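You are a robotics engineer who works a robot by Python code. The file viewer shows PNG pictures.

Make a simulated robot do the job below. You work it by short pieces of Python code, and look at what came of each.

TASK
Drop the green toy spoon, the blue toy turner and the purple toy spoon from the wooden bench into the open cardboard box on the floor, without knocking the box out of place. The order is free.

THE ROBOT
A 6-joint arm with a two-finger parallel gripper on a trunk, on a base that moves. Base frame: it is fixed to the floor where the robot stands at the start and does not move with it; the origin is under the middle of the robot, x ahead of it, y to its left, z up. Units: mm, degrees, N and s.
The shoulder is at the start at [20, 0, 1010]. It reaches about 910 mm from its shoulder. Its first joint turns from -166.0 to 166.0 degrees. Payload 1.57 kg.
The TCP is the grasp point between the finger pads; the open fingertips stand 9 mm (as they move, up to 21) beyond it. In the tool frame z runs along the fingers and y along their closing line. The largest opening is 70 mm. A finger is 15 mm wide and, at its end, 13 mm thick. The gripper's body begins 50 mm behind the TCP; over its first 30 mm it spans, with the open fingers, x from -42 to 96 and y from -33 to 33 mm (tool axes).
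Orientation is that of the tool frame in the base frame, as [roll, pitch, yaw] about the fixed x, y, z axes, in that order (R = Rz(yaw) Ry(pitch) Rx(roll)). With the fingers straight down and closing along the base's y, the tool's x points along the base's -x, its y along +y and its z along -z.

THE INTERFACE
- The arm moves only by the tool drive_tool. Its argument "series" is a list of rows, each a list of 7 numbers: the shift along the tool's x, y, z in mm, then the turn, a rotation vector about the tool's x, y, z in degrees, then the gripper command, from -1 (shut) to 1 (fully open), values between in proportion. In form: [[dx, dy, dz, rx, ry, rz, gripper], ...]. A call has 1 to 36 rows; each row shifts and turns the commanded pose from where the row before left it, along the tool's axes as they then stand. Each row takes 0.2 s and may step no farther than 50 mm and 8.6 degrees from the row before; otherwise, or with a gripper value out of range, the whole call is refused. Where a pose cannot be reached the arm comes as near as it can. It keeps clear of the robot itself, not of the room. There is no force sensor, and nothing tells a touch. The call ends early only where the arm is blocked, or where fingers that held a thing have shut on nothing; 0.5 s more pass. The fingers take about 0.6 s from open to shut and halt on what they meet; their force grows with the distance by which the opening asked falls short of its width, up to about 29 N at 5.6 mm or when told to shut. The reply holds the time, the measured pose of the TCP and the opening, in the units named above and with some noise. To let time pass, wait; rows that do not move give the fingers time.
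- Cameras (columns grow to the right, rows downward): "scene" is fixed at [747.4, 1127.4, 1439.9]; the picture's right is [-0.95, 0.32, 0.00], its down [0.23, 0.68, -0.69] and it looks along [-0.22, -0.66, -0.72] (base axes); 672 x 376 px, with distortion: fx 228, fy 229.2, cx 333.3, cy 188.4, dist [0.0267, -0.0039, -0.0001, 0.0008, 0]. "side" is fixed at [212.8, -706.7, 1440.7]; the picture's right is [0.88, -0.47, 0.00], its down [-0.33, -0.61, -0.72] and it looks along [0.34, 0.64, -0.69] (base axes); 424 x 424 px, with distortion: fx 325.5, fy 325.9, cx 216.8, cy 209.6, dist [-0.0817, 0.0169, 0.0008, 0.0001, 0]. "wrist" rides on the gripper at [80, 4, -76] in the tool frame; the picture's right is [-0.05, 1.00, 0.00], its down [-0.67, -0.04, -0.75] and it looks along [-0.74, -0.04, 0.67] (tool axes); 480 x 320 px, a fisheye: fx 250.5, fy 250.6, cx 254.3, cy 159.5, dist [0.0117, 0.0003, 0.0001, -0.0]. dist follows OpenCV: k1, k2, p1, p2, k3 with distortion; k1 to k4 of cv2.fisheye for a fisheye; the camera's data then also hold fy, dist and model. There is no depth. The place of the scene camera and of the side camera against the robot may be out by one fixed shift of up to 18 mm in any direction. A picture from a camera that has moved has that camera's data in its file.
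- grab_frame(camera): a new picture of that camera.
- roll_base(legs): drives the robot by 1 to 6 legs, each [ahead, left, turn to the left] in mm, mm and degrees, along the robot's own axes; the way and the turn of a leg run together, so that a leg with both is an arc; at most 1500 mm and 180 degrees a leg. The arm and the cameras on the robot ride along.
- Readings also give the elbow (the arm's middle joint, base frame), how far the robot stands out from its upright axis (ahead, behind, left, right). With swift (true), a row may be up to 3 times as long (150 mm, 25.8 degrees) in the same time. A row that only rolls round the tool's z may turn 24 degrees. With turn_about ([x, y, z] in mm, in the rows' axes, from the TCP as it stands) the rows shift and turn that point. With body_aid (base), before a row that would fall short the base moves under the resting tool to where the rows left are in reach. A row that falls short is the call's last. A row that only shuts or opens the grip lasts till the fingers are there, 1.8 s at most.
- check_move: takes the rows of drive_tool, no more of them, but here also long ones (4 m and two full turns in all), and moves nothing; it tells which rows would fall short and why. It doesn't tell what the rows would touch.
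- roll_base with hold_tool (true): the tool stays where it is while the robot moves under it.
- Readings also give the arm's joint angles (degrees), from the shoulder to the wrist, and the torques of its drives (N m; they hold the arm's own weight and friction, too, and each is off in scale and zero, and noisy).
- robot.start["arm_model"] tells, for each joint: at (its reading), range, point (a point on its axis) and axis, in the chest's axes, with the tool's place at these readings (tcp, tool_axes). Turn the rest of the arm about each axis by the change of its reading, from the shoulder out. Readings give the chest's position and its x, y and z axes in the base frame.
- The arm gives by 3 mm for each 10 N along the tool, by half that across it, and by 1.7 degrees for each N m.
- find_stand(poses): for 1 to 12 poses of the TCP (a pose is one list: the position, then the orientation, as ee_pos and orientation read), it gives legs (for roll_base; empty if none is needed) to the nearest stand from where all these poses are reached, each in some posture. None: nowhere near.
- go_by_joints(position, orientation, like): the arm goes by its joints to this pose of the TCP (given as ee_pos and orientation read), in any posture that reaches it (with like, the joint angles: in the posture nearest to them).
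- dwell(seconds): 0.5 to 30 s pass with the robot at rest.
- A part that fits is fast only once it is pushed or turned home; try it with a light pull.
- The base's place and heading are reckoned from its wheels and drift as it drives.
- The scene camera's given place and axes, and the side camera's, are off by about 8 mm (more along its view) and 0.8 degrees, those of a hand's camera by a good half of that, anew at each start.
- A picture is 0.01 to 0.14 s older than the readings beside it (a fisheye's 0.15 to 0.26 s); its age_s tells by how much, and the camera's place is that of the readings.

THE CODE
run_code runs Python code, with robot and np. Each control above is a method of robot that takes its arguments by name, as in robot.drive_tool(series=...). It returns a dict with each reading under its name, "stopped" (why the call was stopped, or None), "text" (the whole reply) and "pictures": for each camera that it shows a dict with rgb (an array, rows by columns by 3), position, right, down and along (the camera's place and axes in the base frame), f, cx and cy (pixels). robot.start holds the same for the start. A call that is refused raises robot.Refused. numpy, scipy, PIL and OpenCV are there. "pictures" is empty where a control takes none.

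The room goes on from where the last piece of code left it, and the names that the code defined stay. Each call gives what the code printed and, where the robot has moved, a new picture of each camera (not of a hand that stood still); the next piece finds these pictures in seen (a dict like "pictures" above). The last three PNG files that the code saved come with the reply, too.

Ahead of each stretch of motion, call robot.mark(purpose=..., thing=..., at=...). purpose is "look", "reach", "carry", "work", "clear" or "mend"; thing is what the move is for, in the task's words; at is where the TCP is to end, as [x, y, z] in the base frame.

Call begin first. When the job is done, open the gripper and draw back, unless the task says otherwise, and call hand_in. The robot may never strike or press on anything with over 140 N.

Request:
begin()

```text
The code runs in /workdir/runs/start0.
t: 0.0
ee_pos: [364.0, 171.9, 957.0]
orientation: [-179.9, -0.2, -180.0]
finger_gap: 69.5
joint angles: [-26.4, 8.8, 0.0, 123.5, 0.0, 47.7, 26.4]
joint torques: [0.36, -12.84, -2.28, -6.59, 0.21, 0.23, 0.24]
elbow: [103.7, 39.0, 1364.0]
robot x, y, heading: [-1.3, 1.5, -0.0]
stands out: [422.0, 326.0, 285.0, 285.0]
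chest position: [0.2, 1.3, 1008.4]
chest axes: [[1.0, 0.0, -0.0009], [0.0, 1.0, -0.0013], [0.0009, 0.0013, 1.0]]
at 0 s; pictures: scene, wrist, side
```

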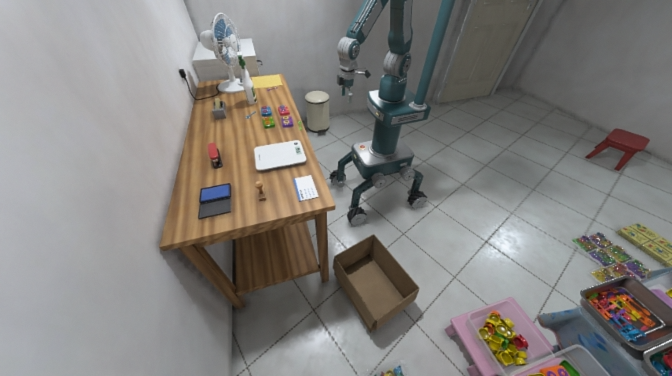

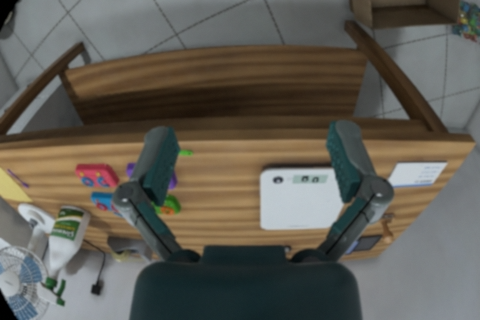

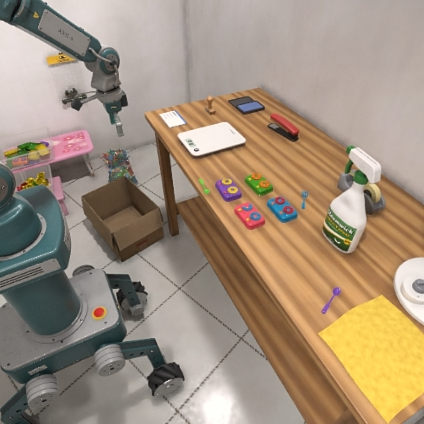

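```python
from PIL import Image
import cv2, json
S=robot.start
print(S.keys())
print(S['text'])
print(S['arm_model'])
for k,p in S['pictures'].items():
    print(k,{a:(b if a!='rgb' else b.shape) for a,b in p.items()})
def crop(p,box,s,name):
    im=Image.fromarray(p['rgb']).crop(box)
    im=im.resize((im.width*s,im.height*s),Image.BICUBIC); im.save(name)
P0=S['pictures']
crop(P0['side'],(170,140,380,340),5,'a.png')
crop(P0['scene'],(200,50,350,230),6,'b.png')
crop(P0['wrist'],(0,0,480,320),3,'c.png')
```

```text
dict_keys(['stopped', 'text', 't', 'ee_pos', 'orientation', 'finger_gap', 'joint angles', 'joint torques', 'elbow', 'robot x, y, heading', 'stands out', 'chest position', 'chest axes', 'pictures', 'arm_model'])
t: 0.0
ee_pos: [364.0, 171.9, 957.0]
orientation: [-179.9, -0.2, -180.0]
finger_gap: 69.5
joint angles: [-26.4, 8.8, 0.0, 123.5, 0.0, 47.7, 26.4]
joint torques: [0.36, -12.84, -2.28, -6.59, 0.21, 0.23, 0.24]
elbow: [103.7, 39.0, 1364.0]
robot x, y, heading: [-1.3, 1.5, -0.0]
stands out: [422.0, 326.0, 285.0, 285.0]
chest position: [0.2, 1.3, 1008.4]
chest axes: [[1.0, 0.0, -0.0009], [0.0, 1.0, -0.0013], [0.0009, 0.0013, 1.0]]
{'at': [-26.45, 8.81, 0.0, 123.53, 0.02, 47.66, 26.43], 'range': [[-164.0, 164.0], [-84.0, 118.0], [0.0, 0.0], [2.0, 147.0], [-164.0, 164.0], [-115.0, 115.0], [-172.0, 172.0]], 'point': [[19.3, -1.1, -166.4], [19.1, -1.3, 1.1], [33.9, 6.0, 108.5], [102.1, 39.7, 353.3], [200.9, 88.8, 304.5], [362.0, 169.2, 140.8], [362.1, 169.3, 70.8]], 'axis': [[0.0009, 0.0013, -1.0], [-0.4454, 0.8953, 0.0008], [0.0, 0.0, 0.0], [-0.4454, 0.8953, 0.0008], [0.6624, 0.3301, -0.6725], [-0.4452, 0.8954, 0.001], [0.0008, 0.0015, -1.0]], 'slides': [False, False, False, False, False, False, False], 'tcp': [362.2, 169.5, -50.3], 'tool_axes': [[-1.0, -0.0001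, -0.0008], [-0.0001, 1.0, 0.0015], [0.0008, 0.0015, -1.0]]}
scene {'position': array([ 747.4, 1127.4, 1439.9]), 'right': array([-0.9461,  0.3238,  0.    ]), 'down': array([ 0.2337,  0.6828, -0.6923]), 'along': array([-0.2242, -0.655 , -0.7217]), 'f': 228.0, 'cx': 333.3, 'cy': 188.4, 'fy': 229.2, 'dist': array([ 0.0267, -0.0039, -0.0001,  0.0008,  0.    ]), 'model': 'radial', 'age_s': 0.105, 'rgb': (376, 672, 3)}
wrist {'position': array([ 283. ,  176.6, 1033.6]), 'right': array([ 5.370e-02,  9.986e-01, -8.000e-04]), 'down': array([ 0.6673, -0.0353,  0.7439]), 'along': array([ 0.7428, -0.0405, -0.6683]), 'f': 250.5, 'cx': 254.3, 'cy': 159.5, 'fy': 250.6, 'dist': array([ 0.0117,  0.0003,  0.0001, -0.    ]), 'model': 'fisheye', 'age_s': 0.227, 'rgb': (320, 480, 3)}
side {'position': array([ 212.8, -706.7, 1440.7]), 'right': array([ 0.8823, -0.4707,  0.    ]), 'down': array([-0.3267, -0.6125, -0.7198]), 'along': array([ 0.3388,  0.6351, -0.6942]), 'f': 325.5, 'cx': 216.8, 'cy': 209.6, 'fy': 325.9, 'dist': array([-0.0817,  0.0169,  0.0008,  0.0001,  0.    ]), 'model': 'radial', 'age_s': 0.075, 'rgb': (424, 424, 3)}
at 0 s; pictures: a.png, b.png, c.png
```

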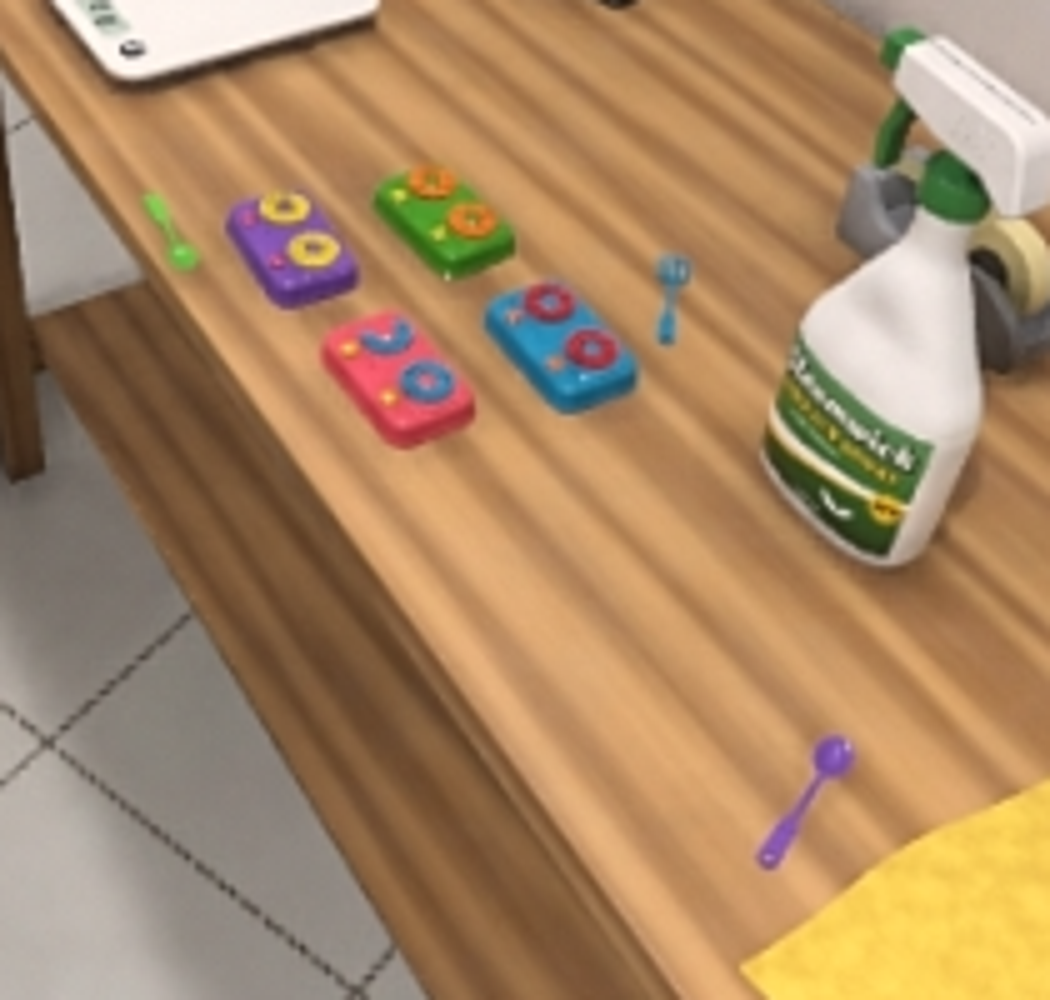

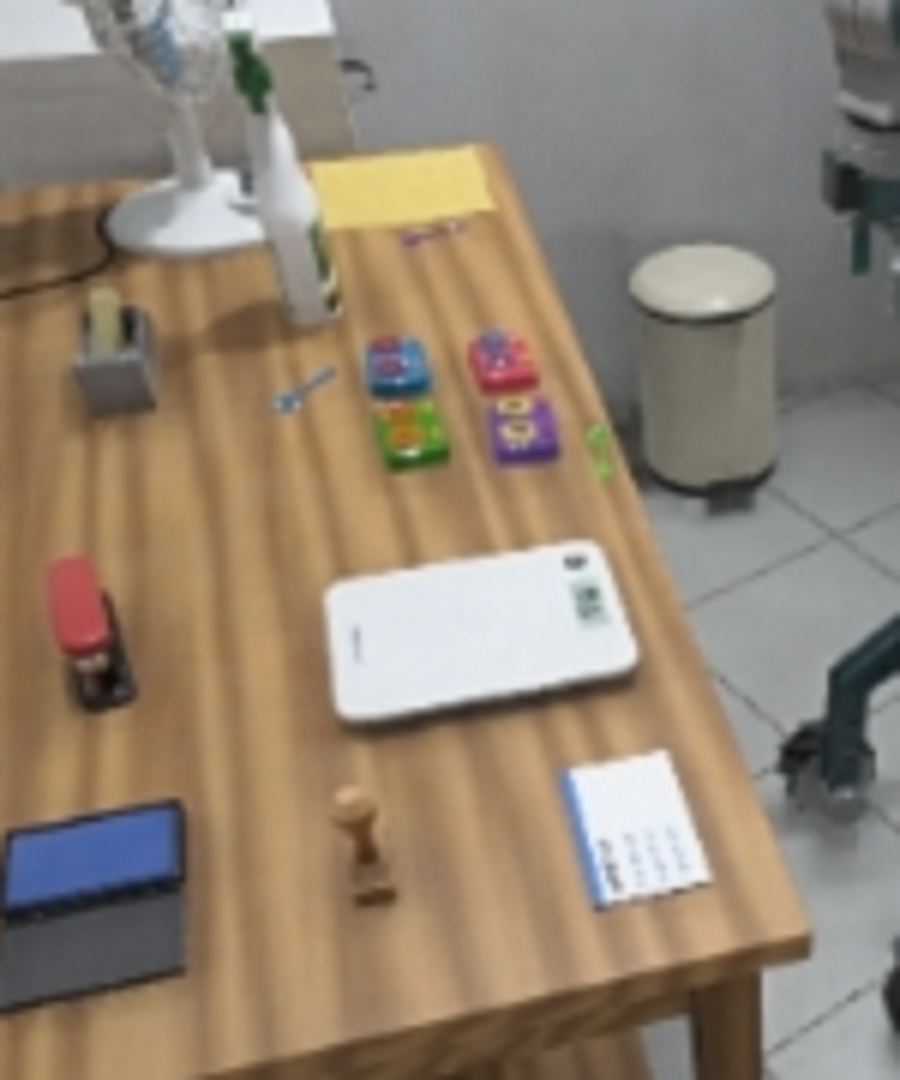

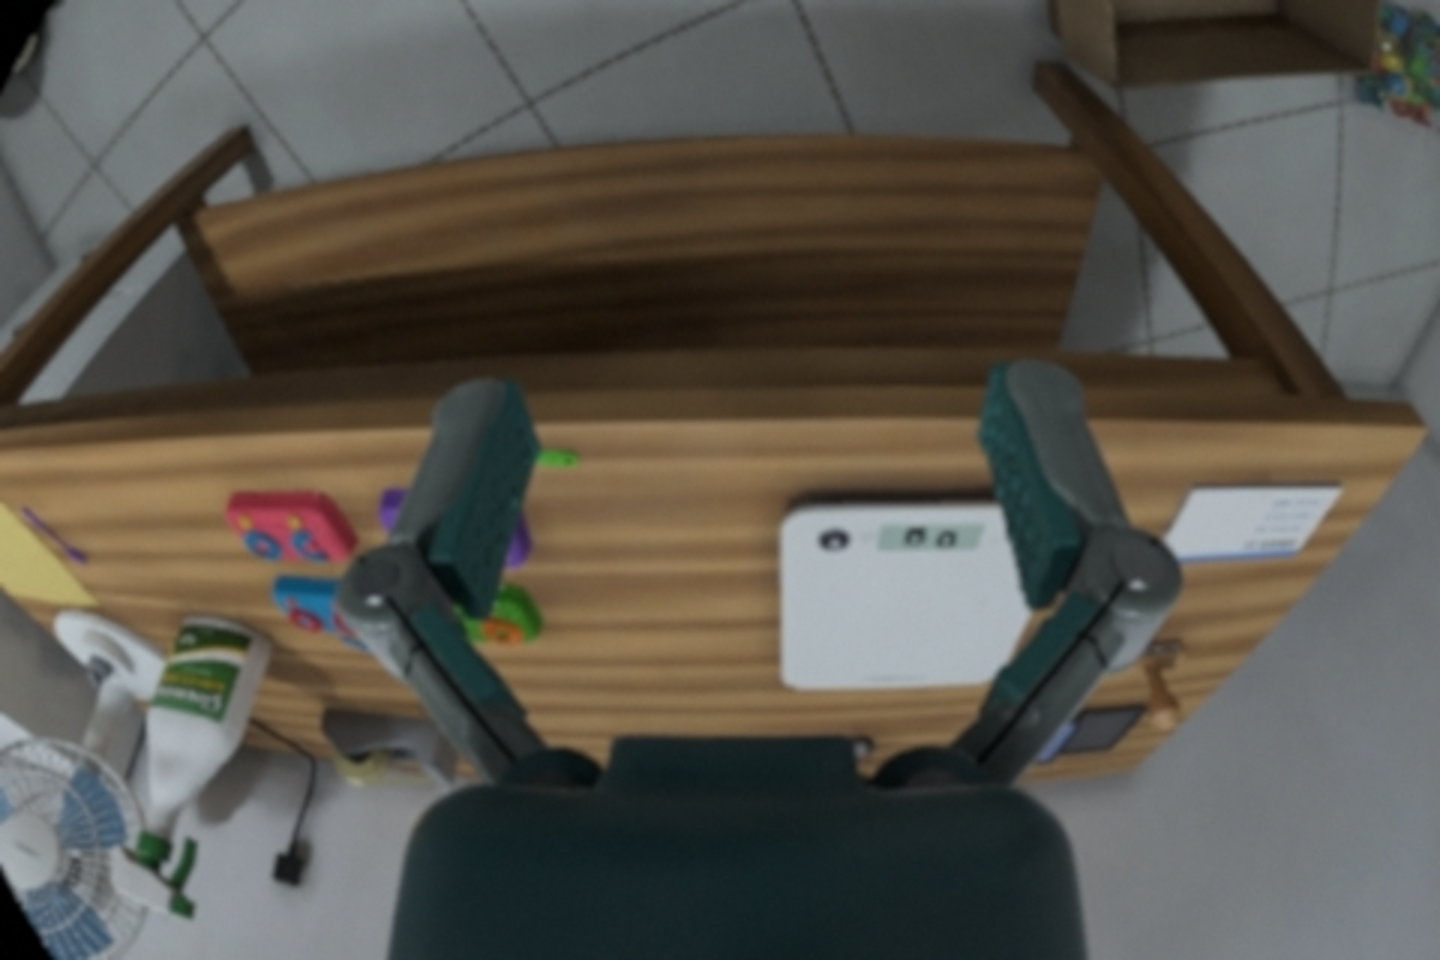

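```python
from scipy.spatial.transform import Rotation as Rot
from scipy.optimize import least_squares
def Kmat(p): return np.array([[p['f'],0,p['cx']],[0,p.get('fy',p['f']),p['cy']],[0,0,1.]])
def Rc(p):
    M=np.array([p['right'],p['down'],p['along']],float)
    u,s,vt=np.linalg.svd(M); return u@vt
def ray(p,uv):
    a=np.array(uv,float).reshape(1,1,2)
    if p.get('model')=='fisheye': n=cv2.fisheye.undistortPoints(a,Kmat(p),np.array(p['dist'],float).reshape(4,1))
    else: n=cv2.undistortPoints(a,Kmat(p),np.array(p['dist'],float))
    d=Rc(p).T@np.array([n[0,0,0],n[0,0,1],1]); return d/np.linalg.norm(d)
def proj(p,X):
    X=np.atleast_2d(np.array(X,float)); c=(X-p['position'])@Rc(p).T
    if p.get('model')=='fisheye':
        r=np.hypot(c[:,0],c[:,1]); th=np.arctan2(r,c[:,2]); k=p['dist']
        td=th*(1+k[0]*th**2+k[1]*th**4+k[2]*th**6+k[3]*th**8)
        o=np.stack([p['f']*td*c[:,0]/r+p['cx'],p['fy']*td*c[:,1]/r+p['cy']],1)
    else:
        o=cv2.projectPoints(c,np.zeros(3),np.zeros(3),Kmat(p),np.array(p['dist'],float))[0][:,0]
    return o[0] if len(o)==1 else o
def onz(p,uv,z):
    d=ray(p,uv); return p['position']+d*(z-p['position'][2])/d[2]
def tri(obs):
    A=np.zeros((3,3));b=np.zeros(3)
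    for p,uv in obs:
        d=ray(p,uv);M=np.eye(3)-np.outer(d,d);A+=M;b+=M@p['position']
    X=np.linalg.solve(A,b)
    return X,[np.round(proj(p,X)-uv,1) for p,uv in obs]
def avg(cam,n=6):
    fr=[robot.grab_frame(camera=cam)['pictures'][cam] for i in range(n)]
    p=dict(fr[-1]); p['rgb']=np.mean([f['rgb'].astype(float) for f in fr],0).round().astype(np.uint8)
    for k in ['position','right','down','along']: p[k]=np.mean([f[k] for f in fr],0)
    return p
from PIL import ImageDraw
def cropg(p,box,s,name,step=10,pts=None):
    im=Image.fromarray(p['rgb']).crop(box); im=im.resize((im.width*s,im.height*s),Image.BICUBIC)
    d=ImageDraw.Draw(im)
    for u in range((box[0]//step+1)*step,box[2],step):
        x=(u-box[0]+.5)*s; d.line([x,0,x,8],fill=(255,255,0)); d.text((x+2,8),str(u),fill=(255,255,0))
    for v in range((box[1]//step+1)*step,box[3],step):
        y=(v-box[1]+.5)*s; d.line([0,y,8,y],fill=(255,255,0)); d.text((10,y-5),str(v),fill=(255,255,0))
    if pts is not None:
        for u,v in pts:
            x=(u-box[0]+.5)*s;y=(v-box[1]+.5)*s; d.ellipse([x-3,y-3,x+3,y+3],outline=(255,0,0))
    im.save(name)
np.set_printoptions(precision=1,suppress=True)
A0={c:avg(c) for c in ['side','scene','wrist']}
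def fa(x,y): return (170+x/5-.5,140+y/5-.5)
def fb(x,y): return (200+x/6-.5,50+y/6-.5)
def fc(x,y): return (x/3-.5,y/3-.5)
sd,sc,wr=A0['side'],A0['scene'],A0['wrist']
for n,o in dict(
 g_handle=[(sd,fa(151,195)),(sc,fb(604,480)),(wr,fc(579,459))],
 g_bowl=[(sd,fa(182,256)),(sc,fb(598,434))],
 b_handle=[(sd,fa(666,343)),(sc,fb(335,372))],
 b_head=[(sd,fa(674,270)),(sc,fb(288,403))],
 p_handle=[(sd,fa(765,866)),(sc,fb(466,227)),(wr,fc(26,511))],
 p_bowl=[(sd,fa(834,757)),(sc,fb(412,238)),(wr,fc(79,556))],
 btn=[(sd,fa(132,47)),(sc,fb(575,562)),(wr,fc(833,540))],
 cloth=[(sd,fa(741,968)),(sc,fb(496,210))],
).items(): print(n,*tri(o))
cropg(sd,(70,80,280,280),5,'a.png')
cropg(sc,(290,180,440,345),6,'b.png')
```

```text
g_handle [562.   61.1 771.1] [array([ 0.9, -0. ]), array([1.4, 1. ]), array([-1.6,  3.8])]
g_bowl [551.5 -11.3 779.4] [array([ 1.8, -0.5]), array([1. , 0.2])]
b_handle [ 770.9 -212.1  775.5] [array([ 1.2, -0.7]), array([0.7, 0.3])]
b_head [ 818.3 -162.4  776.3] [array([ 1.4, -0.8]), array([0.9, 0.4])]
p_handle [ 596.9 -500.4  767.2] [array([ 0.6, -0.5]), array([0.5, 2. ]), array([-3.,  3.])]
p_bowl [ 660.  -474.4  771.7] [array([ 0.2, -0.1]), array([0.7, 2.4]), array([-3.,  4.])]
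btn [615.  196.3 788.8] [array([1.3, 0.6]), array([1.7, 0.6]), array([0.1, 3.6])]
cloth [ 552.7 -537.1  778.5] [array([ 2.1, -0.8]), array([0.7, 0.3])]
at 0 s; pictures: a.png, b.png
```

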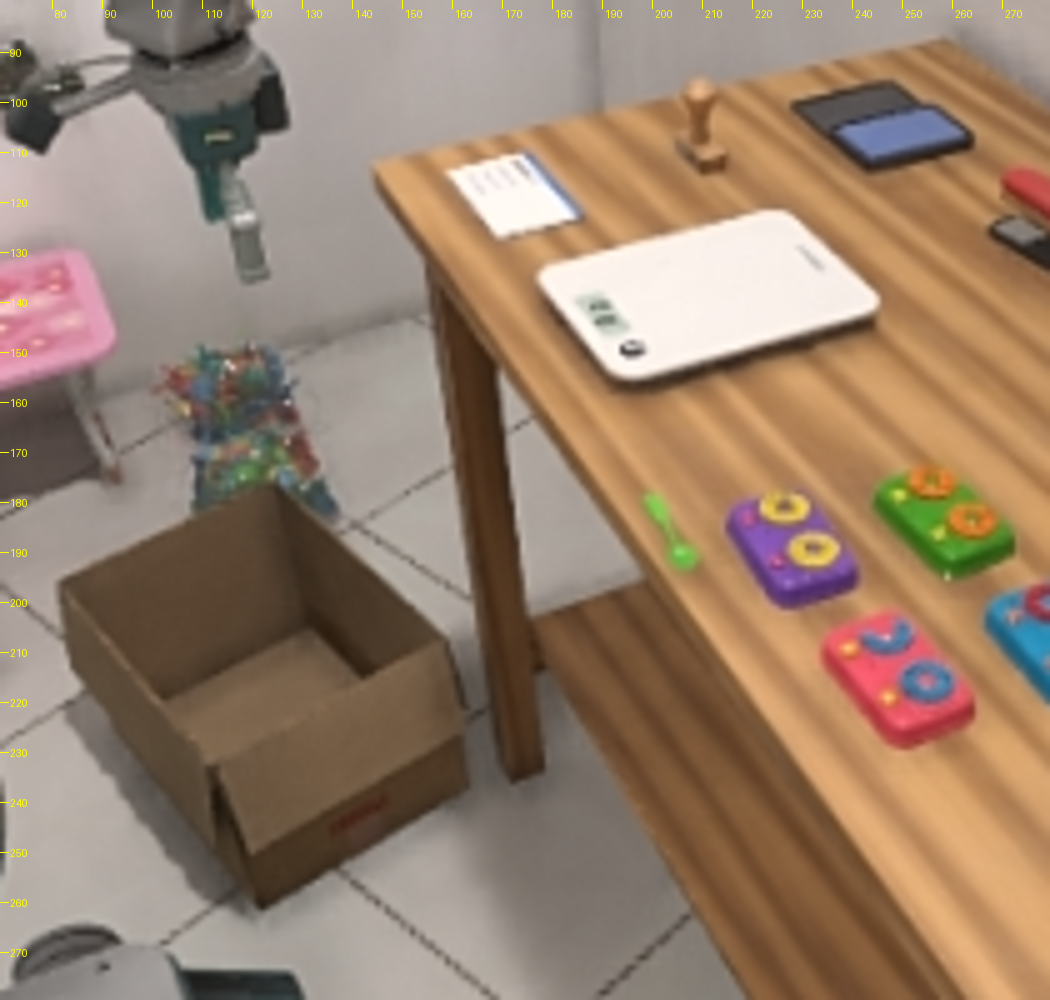

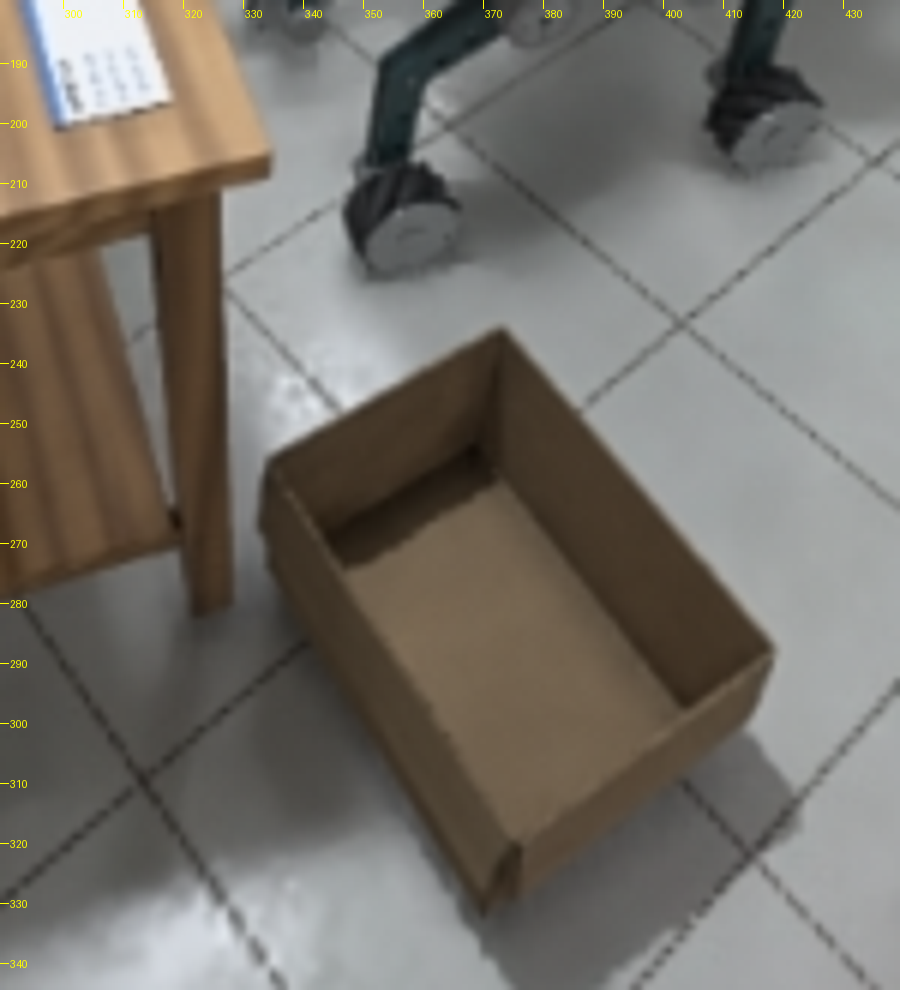

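```python
def fa2(x,y): return (70+x/5-.5,80+y/5-.5)
def fb2(x,y): return (290+x/6-.5,180+y/6-.5)
box={}
for n,o in dict(
 c_nn=[(sd,fa2(213,765)),(sc,fb2(503,327))],
 c_pn=[(sd,fa2(443,640)),(sc,fb2(272,461))],
 c_pp=[(sd,fa2(273,484)),(sc,fb2(516,842))],
 c_np=[(sd,fa2(60,582)),(sc,fb2(773,650))],
 bench=[(sd,fa2(374,165)),(sc,fb2(270,155)),(wr,fc(1426,429))],
 card1=[(sd,fa2(446,172)),(sc,fb2(173,101)),(wr,fc(1341,486))],
 card2=[(sd,fa2(529,152)),(sc,fb2(57,127)),(wr,fc(1298,556))],
 leg=[(sd,fa2(515,782)),(wr,fc(1045,64))],
 spraytop=[(sd,fa(903,38)),(sc,fb(239,38))],
).items():
    box[n]=tri(o)[0]; print(n,*tri(o))
print(np.mean([box[k] for k in ['c_nn','c_pn','c_pp','c_np']],0))
cropg(sd,(0,0,424,424),3,'a.png',step=20)
cropg(sc,(170,0,470,240),5,'b.png',step=20)
```

```text
c_nn [264.6 484.9 245.5] [array([1.1, 0. ]), array([ 0.8, -0.1])]
c_pn [533.3 547.3 244.8] [array([ 1.2, -0.1]), array([ 1.1, -0.1])]
c_pp [452.8 905.6 237.5] [array([1.6, 0. ]), array([ 2. , -0.2])]
c_np [183.7 844.2 240.5] [array([1.2, 0.2]), array([ 1.3, -0.2])]
bench [556.3 601.3 764. ] [array([1.5, 0.2]), array([ 1.5, -0.2]), array([0.6, 0.3])]
card1 [603.3 543.2 770.9] [array([1.6, 0.4]), array([ 1.6, -0.1]), array([1. , 0.7])]
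card2 [679.8 544.2 772.5] [array([ 1.3, -0. ]), array([1.9, 0.3]), array([-0.1,  1. ])]
leg [589.7 564.1 -30.3] [array([ 0.2, -0.1]), array([-0. , -0.3])]
spraytop [ 778.  -300.2 1040.6] [array([ 1.9, -1.6]), array([0.9, 0.8])]
[358.6 695.5 242.1]
at 0 s; pictures: a.png, b.png
```

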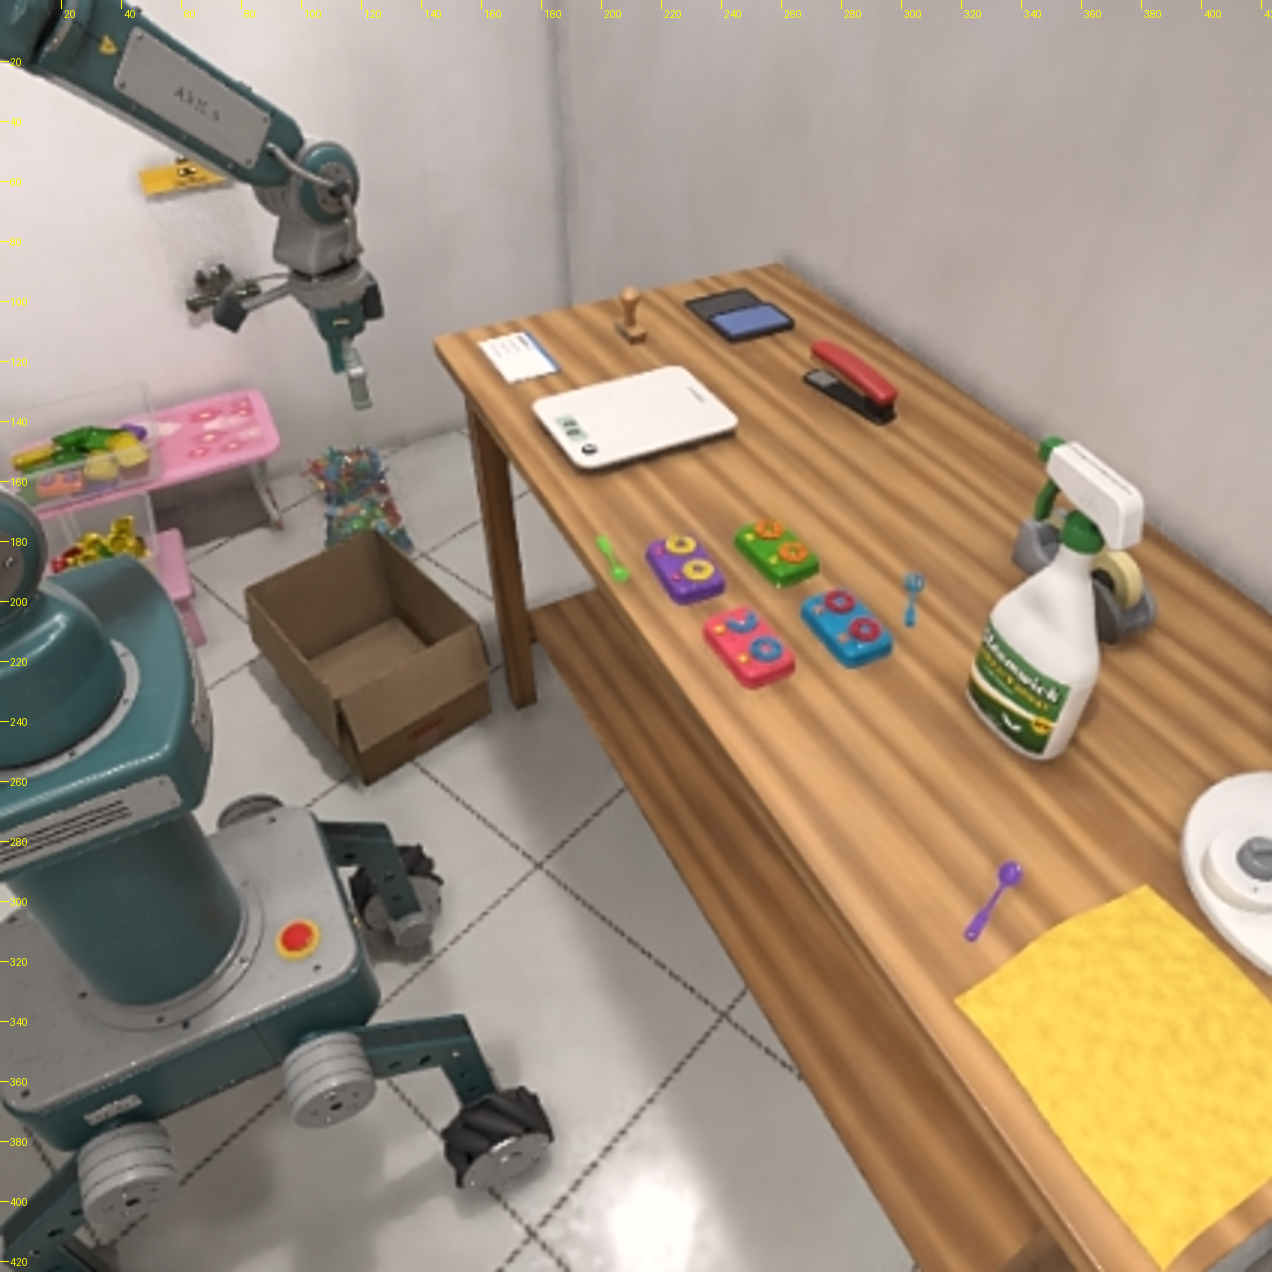

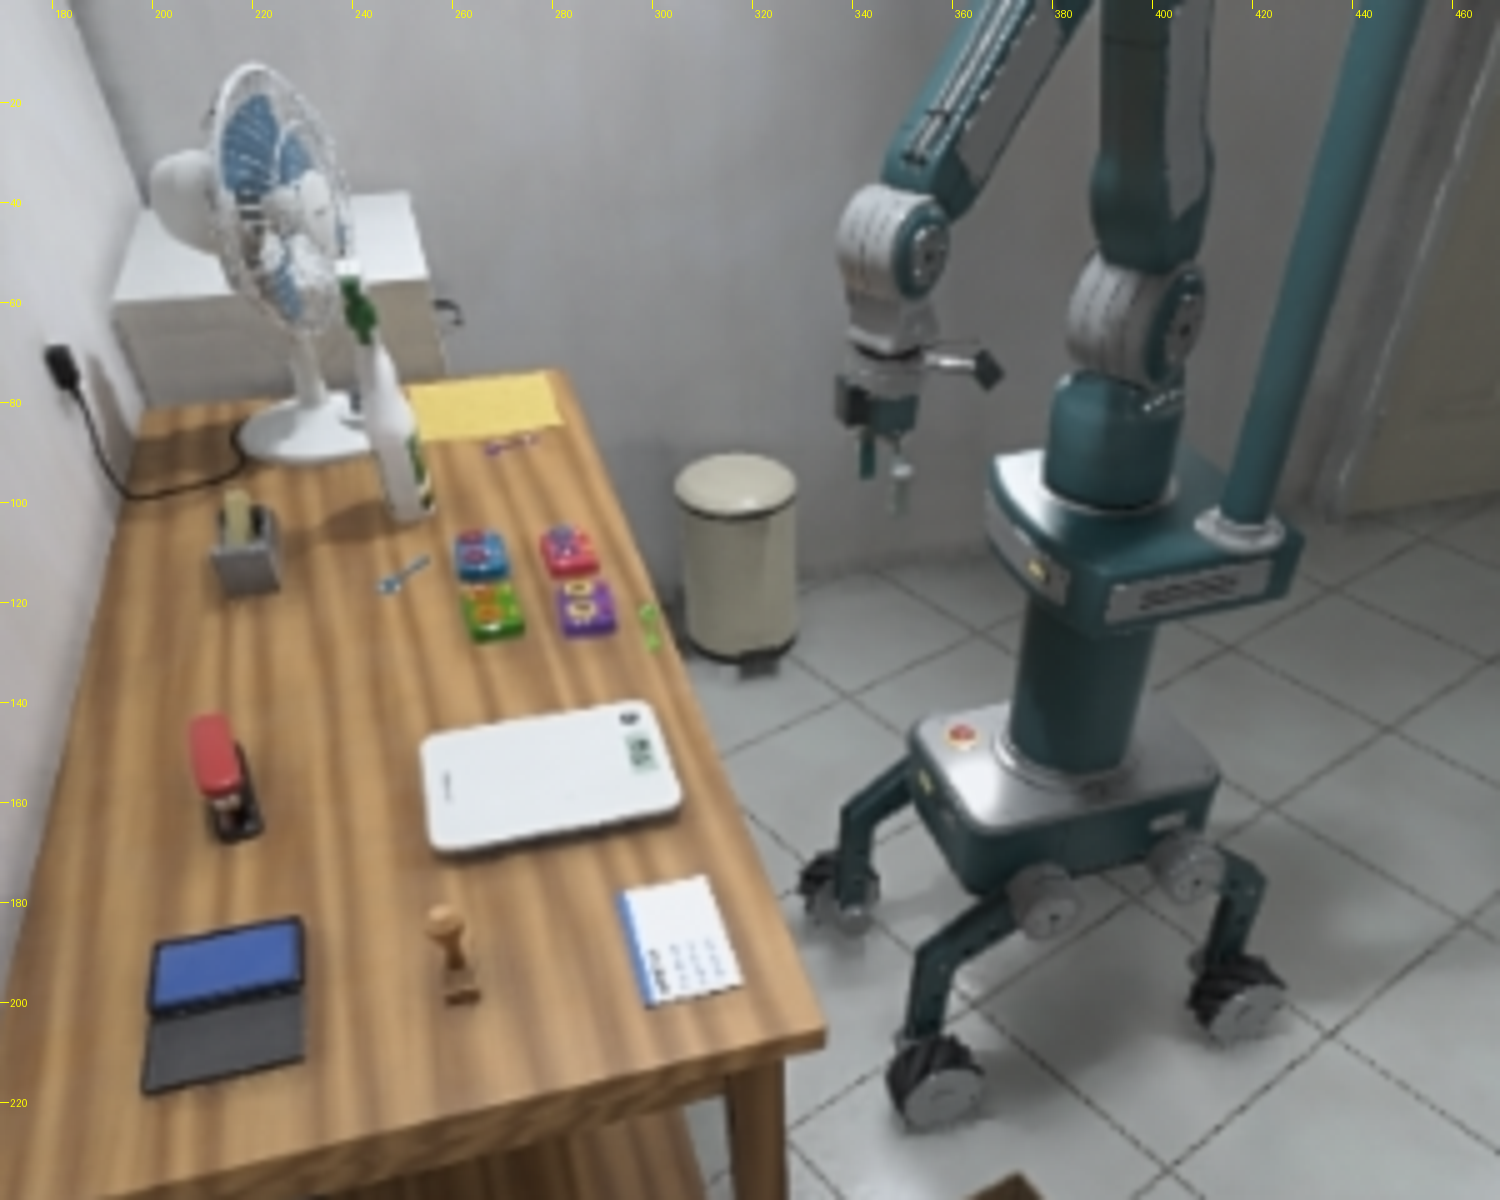

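```python
AM=S['arm_model']
def fk(q):
    R=np.eye(3);t=np.zeros(3);pts=[]
    for i in range(7):
        a=np.array(AM['axis'][i],float);p=np.array(AM['point'][i],float)
        pts.append(R@p+t)
        if np.linalg.norm(a)<.5: continue
        Ri=Rot.from_rotvec(a/np.linalg.norm(a)*np.radians(q[i]-AM['at'][i])).as_matrix()
        t=R@(p-Ri@p)+t;R=R@Ri
    return R@np.array(AM['tcp'])+t,R@np.array(AM['tool_axes']).T,pts
idx=[0,1,3,4,5,6]
lo=np.array([AM['range'][i][0] for i in idx]);hi=np.array([AM['range'][i][1] for i in idx])
def ik(P,R,chest,q0=None):
    q0=np.array(AM['at'] if q0 is None else q0,float)
    def f(x):
        q=q0.copy();q[idx]=x;p,r,_=fk(q)
        return np.r_[p+chest-P,Rot.from_matrix(r@R.T).as_rotvec()*200]
    s=least_squares(f,np.clip(q0[idx],lo+.1,hi-.1),bounds=(lo,hi));q=q0.copy();q[idx]=s.x
    return q,np.linalg.norm(s.fun)
def Rdown(yaw,tilt=0,az=0):
    R=Rot.from_euler('xyz',[180,0,yaw],degrees=True).as_matrix()
    ax=np.array([np.sin(np.radians(az)),-np.cos(np.radians(az)),0])  # fingers lean toward az
    return Rot.from_rotvec(ax*np.radians(tilt)).as_matrix()@R
print(Rdown(252,30,72))
for b in [(160,40),(180,60),(180,80),(180,130)]:
    ch=np.array([b[0],b[1],1008.4]);print('base',b)
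    for n,P,y in [('g',(558,35,788),262),('b',(790,-192,788),226),('p',(620,-490,788),202),('p up',(620,-490,900),202)]:
        print(' ',n,*ik(np.array(P),Rdown(y),ch))
    for tilt in (20,30,45):
        for z in range(300,600,10):
            q,e=ik(np.array([362,660,z]),Rdown(252,tilt,74),ch,[-72,100,0,40,0,20,0])
            if e<.5 and q[1]<116 and q[3]>25: print('  drop tilt',tilt,z,q);break
```

```text
[[-0.3 -1.   0.2]
 [-0.8  0.3  0.5]
 [-0.5  0.  -0.9]]
base (160, 40)
  g [  0.6  30.9   0.  128.7  -0.2  20.5 -82.4] 1.7870339165808734e-13
  b [ 20.7  61.4   0.   63.   -0.1  55.6 -66.6] 4.261399553690735e-13
  p [ 50.2  68.7   0.   47.8  -0.1  63.4 -72.1] 1.9877668208724932e-13
  p up [ 50.2  60.6   0.   45.6  -0.1  73.8 -72.1] 3.40358253496959e-13
  drop tilt 20 410 [-73.6 112.5   0.   26.9   0.5  20.7   1.1]
  drop tilt 30 390 [-73.5 114.4   0.   30.3   2.7   5.3  -1.1]
  drop tilt 45 390 [-73.5 114.5   0.   38.2  -1.2 -17.6   2.8]
base (180, 60)
  g [  3.8  29.4   0.  132.3  -0.2  18.4 -85.6] 1.6304099916241705e-13
  b [ 23.   59.5   0.   66.9  -0.1  53.6 -68.9] 6.475173701776514e-12
  p [ 52.5  69.6   0.   46.2  -0.1  64.3 -74.5] 2.8111016804105305e-13
  p up [ 52.5  61.4   0.   43.8  -0.1  74.7 -74.5] 3.1653968541683196e-13
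  drop tilt 20 380 [-75.  114.8   0.   28.5  -1.   16.8   3.9]
  drop tilt 30 370 [ -75.   114.5    0.    35.3  119.7   -0.6 -116.8]
  drop tilt 45 370 [-75.1 115.9   0.   40.5   2.1 -21.4   0.9]
base (180, 80)
  g [  7.   29.5   0.  131.9  -0.2  18.6 -88.7] 3.0827275980730783e-13
  b [ 24.6  60.8   0.   64.1  -0.1  55.1 -70.6] 3.978224512865795e-11
  p [ 53.5  74.5   0.   36.1  -0.1  69.4 -75.5] 4.5206856508656485e-14
  p up [ 53.5  67.1   0.   32.8  -0.1  80.1 -75.5] 1.6058199708926059e-12
  drop tilt 20 370 [-74.4 112.6   0.   36.1  -0.6  11.3   3. ]
  drop tilt 30 360 [-74.4 113.6   0.   40.5   2.7  -4.   -0.4]
  drop tilt 45 360 [-74.5 115.8   0.   44.1   0.7 -24.9   1.7]
base (180, 130)
  g [ 14.6  30.2   0.  130.2  -0.2  19.6 -96.4] 1.4229710496603644e-13
  b [ 28.5  65.1   0.   55.3  -0.1  59.6 -74.4] 3.674244148069654e-13
  p [ 55.8  86.4   0.   12.1  -0.1  78.  -77.8] 18.025403837787028
  p up [ 55.8  77.7   0.   12.1  -0.1  86.1 -77.8] 20.791411847793245
  drop tilt 20 330 [-72.8 115.    0.   41.5   6.7   3.6  -5.8]
  drop tilt 30 330 [-72.8 114.7   0.   47.4  -3.1 -12.    4. ]
  drop tilt 45 340 [-72.6 116.    0.   52.2  -1.8 -33.    2.6]
at 0 s; pictures: none, as the robot has not moved
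```

```python
print('wheel',tri([(sd,(498/3,1135/3)),(sc,(170+838/5,890/5))]))
robot.mark(purpose='reach',thing='green toy spoon',at=[529,227,957])
r=robot.roll_base(legs=[[165,55,0]]);print(r['text'])
W={0:wr}
A1={c:avg(c) for c in ['side','scene','wrist']};W[1]=A1['wrist']
cropg(W[1],(0,0,480,320),3,'c.png',step=20)
```

```text
wheel (array([ 246.1, -216.9,   74.7]), [array([ 0.4, -0.1]), array([ 0.2, -0. ])])
t: 1.6
ee_pos: [532.5, 227.6, 958.2]
orientation: [-179.9, -0.2, -179.9]
finger_gap: 69.5
joint angles: [-26.2, 8.7, 0.0, 123.6, 0.1, 47.8, 26.2]
joint torques: [-0.08, -12.2, -2.3, -7.14, 0.08, 0.19, 0.29]
elbow: [270.6, 97.5, 1357.4]
robot x, y, heading: [170.7, 54.3, 0.2]
stands out: [423.0, 376.0, 325.0, 325.0]
chest position: [170.0, 57.2, 1007.4]
chest axes: [[1.0, 0.0018, -0.0009], [-0.0018, 1.0, -0.0014], [0.0009, 0.0014, 1.0]]
at 2 s; pictures: scene, wrist, side, c.png
```

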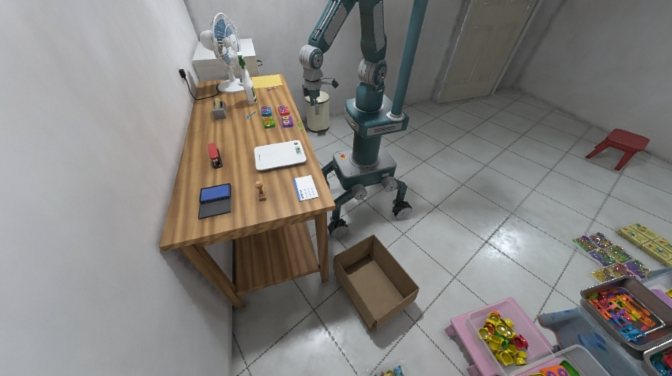

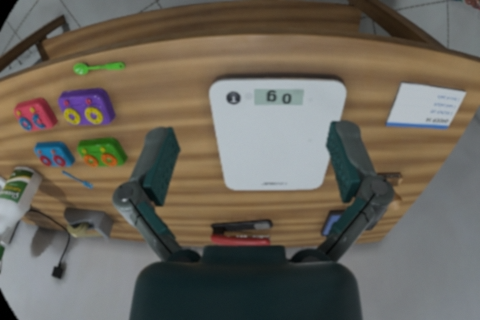

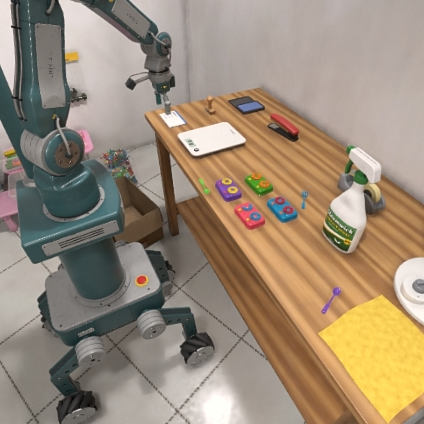

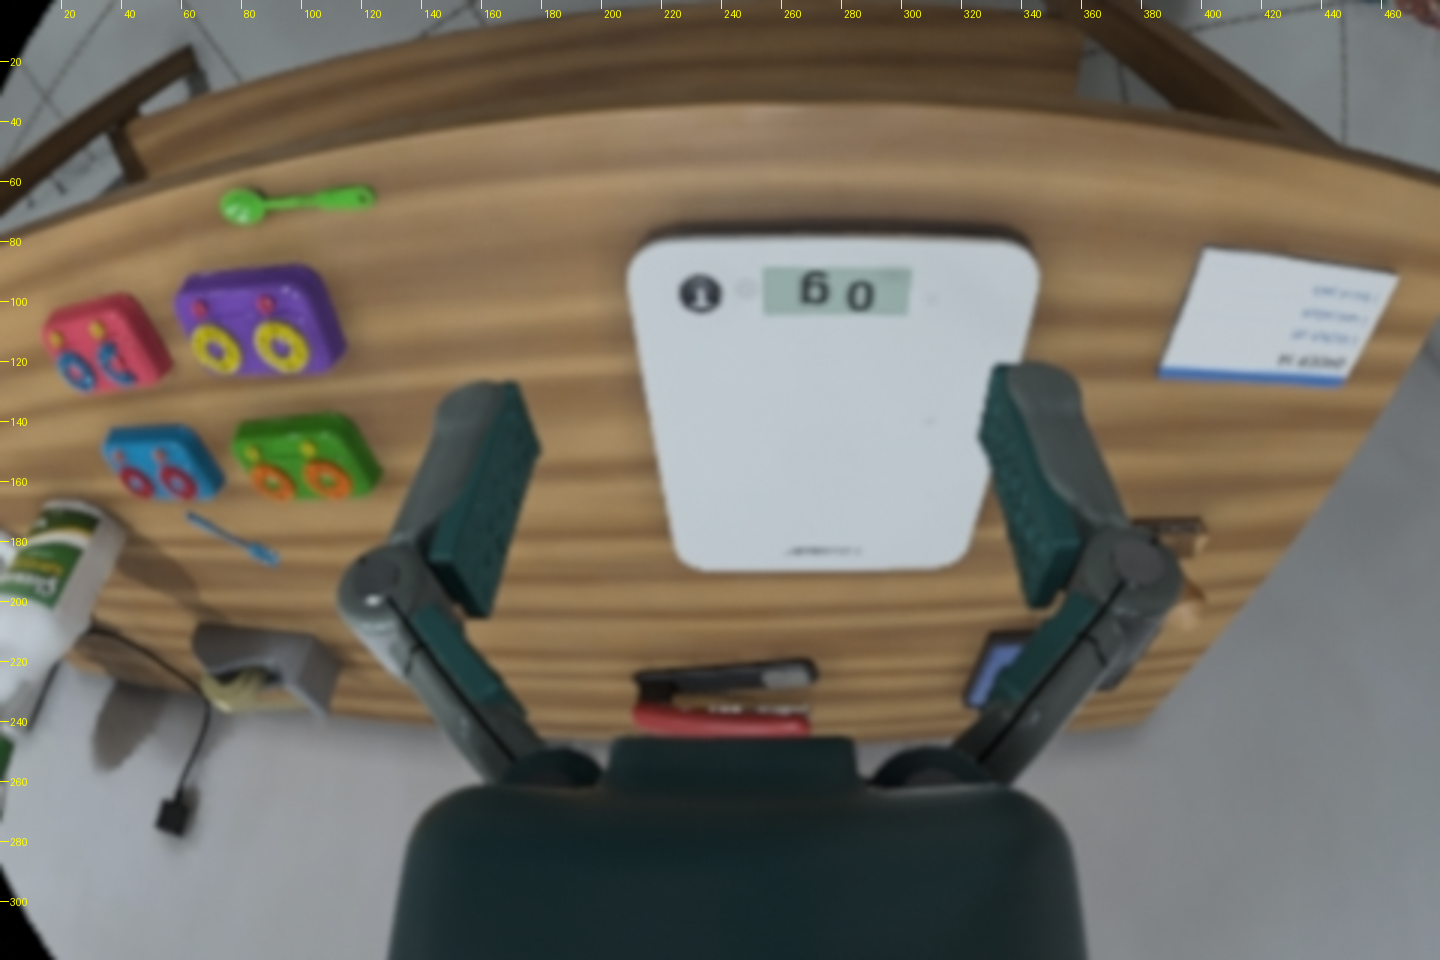

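```python
w1=W[1]
for n,o in dict(
 g_handle=[(sd,fa(151,195)),(sc,fb(604,480)),(wr,fc(579,459)),(w1,fc(375,197))],
 g_handle_w=[(wr,fc(579,459)),(w1,fc(375,197))],
 g_bowl=[(sd,fa(182,256)),(sc,fb(598,434)),(w1,fc(243,206))],
 btn=[(wr,fc(833,540)),(w1,fc(701,294))],
 card1=[(wr,fc(1341,486)),(w1,fc(1399,275))],
 card3=[(wr,fc(1192,488)),(w1,fc(1205,247))],
 b_handle=[(sd,fa(666,343)),(sc,fb(335,372)),(w1,fc(188,515))],
 b_head=[(sd,fa(674,270)),(sc,fb(288,403)),(w1,fc(262,553))],
).items(): print(n,*tri(o))
for z in (760,768,775): print(z,onz(w1,fc(375,197),z),onz(w1,fc(243,206),z))
from scipy.interpolate import CubicSpline, PchipInterpolator
from scipy.spatial.transform import Slerp
def state(n=4):
    rs=[robot.grab_frame(camera='wrist') for i in range(n)]
    P=np.mean([r['ee_pos'] for r in rs],0)
    R=Rot.from_euler('xyz',[r['orientation'] for r in rs],degrees=True).mean().as_matrix()
    return P,R,np.mean([r['finger_gap'] for r in rs])
print(robot.grab_frame(camera='wrist')['text'])
```

```text
g_handle [562.6  62.9 770.2] [array([ 0.8, -0.2]), array([1.4, 1.3]), array([-0.3,  3.6]), array([-2.9,  0.6])]
g_handle_w [567.5  59.9 757.8] [array([-0.2,  0.1]), array([ 0.2, -0.2])]
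g_bowl [552.8  -4.5 775.8] [array([ 1.2, -1. ]), array([1.2, 1.4]), array([-4.2,  2.6])]
btn [620.9 196.9 776.9] [array([-0.,  0.]), array([ 0., -0.])]
card1 [607.4 546.8 765.9] [array([0.3, 0.1]), array([-0.4, -0.1])]
card3 [605.3 420.8 762.6] [array([0., 0.]), array([-0., -0.])]
b_handle [ 772.3 -207.2  768.5] [array([ 0.1, -0.1]), array([0.8, 1.9]), array([-2.8,  3.8])]
b_head [ 818.3 -159.2  769.4] [array([0.3, 0.2]), array([1.2, 1.8]), array([-2. ,  4.5])]
760 [566.8  60.8 760. ] [556.8  -9.7 760. ]
768 [563.4  65.8 768. ] [553.7  -2.6 768. ]
775 [560.4  70.2 775. ] [551.    3.6 775. ]
taken
at 2 s; pictures: none, as the robot has not moved
```

```python
last=r
def pose(r): return np.array(r['ee_pos'],float),Rot.from_euler('xyz',r['orientation'],degrees=True).as_matrix()
GR=[1.0]
def g_of(mm): return mm/35-1
def plan(wps,grip=None,v=45,w=8.0,start=None,gspan=(0,1),ramp=3):
    """wps: list of (P,R); one flowing path through them, eased at both ends"""
    P0_,R0_=start or pose(last)
    Ps=np.array([P0_]+[np.array(a[0],float) for a in wps]);Rs=Rot.from_matrix([R0_]+[a[1] for a in wps])
    seg=np.maximum(np.linalg.norm(np.diff(Ps,axis=0),axis=1)/v,np.degrees((Rs[1:]*Rs[:-1].inv()).magnitude())/w)+1e-6
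    s=np.r_[0,np.cumsum(seg)]
    fp=PchipInterpolator(s,Ps);fr=Slerp(s,Rs)
    ss=np.linspace(0,s[-1],600);pp=fp(ss);rr=fr(ss)
    c=np.r_[0,np.cumsum(np.maximum(np.linalg.norm(np.diff(pp,axis=0),axis=1)/v,np.degrees((rr[1:]*rr[:-1].inv()).magnitude())/w)+1e-9)]
    n=1
    while True:
        k=np.arange(n);wt=np.minimum(1,np.minimum(k+.7,n-k-.3)/ramp)
        if wt.sum()>=c[-1]: break
        n+=1
    u=np.cumsum(wt)/wt.sum();si=np.clip(np.interp(u*c[-1],c,ss),0,s[-1])
    rows=[];poses=[];p,R=P0_,R0_;g1=GR[0] if grip is None else grip
    for j,x in enumerate(si):
        p2=fp(x);R2=fr(x).as_matrix()
        f=np.clip(((j+1)/n-gspan[0])/(gspan[1]-gspan[0]),0,1)
        rows.append([float(a) for a in np.r_[R.T@(p2-p),Rot.from_matrix(R.T@R2).as_rotvec(degrees=True),np.clip(GR[0]+(g1-GR[0])*f,-1,1)]])
        poses.append((p2,R2));p,R=p2,R2
    return rows,poses
def run(rows,show=True):
    global last
    for i in range(0,len(rows),36):
        last=robot.drive_tool(series=rows[i:i+36]);GR[0]=rows[i:i+36][-1][6]
        if last['stopped']: print('STOPPED',last['stopped']);break
    if show: print(last['text'])
    return last
rows,ps=plan([([563,35,860],Rdown(262))],grip=g_of(28),gspan=(.3,.9))
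print(len(rows),robot.check_move(series=rows)['text'])
robot.mark(purpose='reach',thing='green toy spoon',at=[563,35,860])
run(rows)
A2={c:avg(c) for c in ['side','scene','wrist']};W[2]=A2['wrist'];RD={0:S,1:r,2:last}
cropg(W[2],(0,0,480,320),3,'c.png',step=20)
cropg(A2['side'],(140,80,300,240),6,'a.png')
```

```text
13 every row is in reach
t: 5.2
ee_pos: [563.2, 34.7, 860.5]
orientation: [-179.7, -0.1, -97.9]
finger_gap: 28.3
joint angles: [3.6, 19.2, 0.0, 129.7, -0.1, 30.8, -85.5]
joint torques: [0.46, -14.24, -2.07, -4.91, 0.22, 0.29, 0.2]
elbow: [344.4, 46.2, 1339.1]
joints allow a turn about the tool's z of: [250.0, -80.0]
robot x, y, heading: [168.2, 58.7, 0.0]
stands out: [442.0, 375.0, 324.0, 325.0]
chest position: [170.5, 57.1, 1007.4]
chest axes: [[1.0, 0.0019, -0.0011], [-0.0019, 1.0, -0.0006], [0.0011, 0.0006, 1.0]]
at 5 s; pictures: scene, wrist, side, c.png, a.png
```

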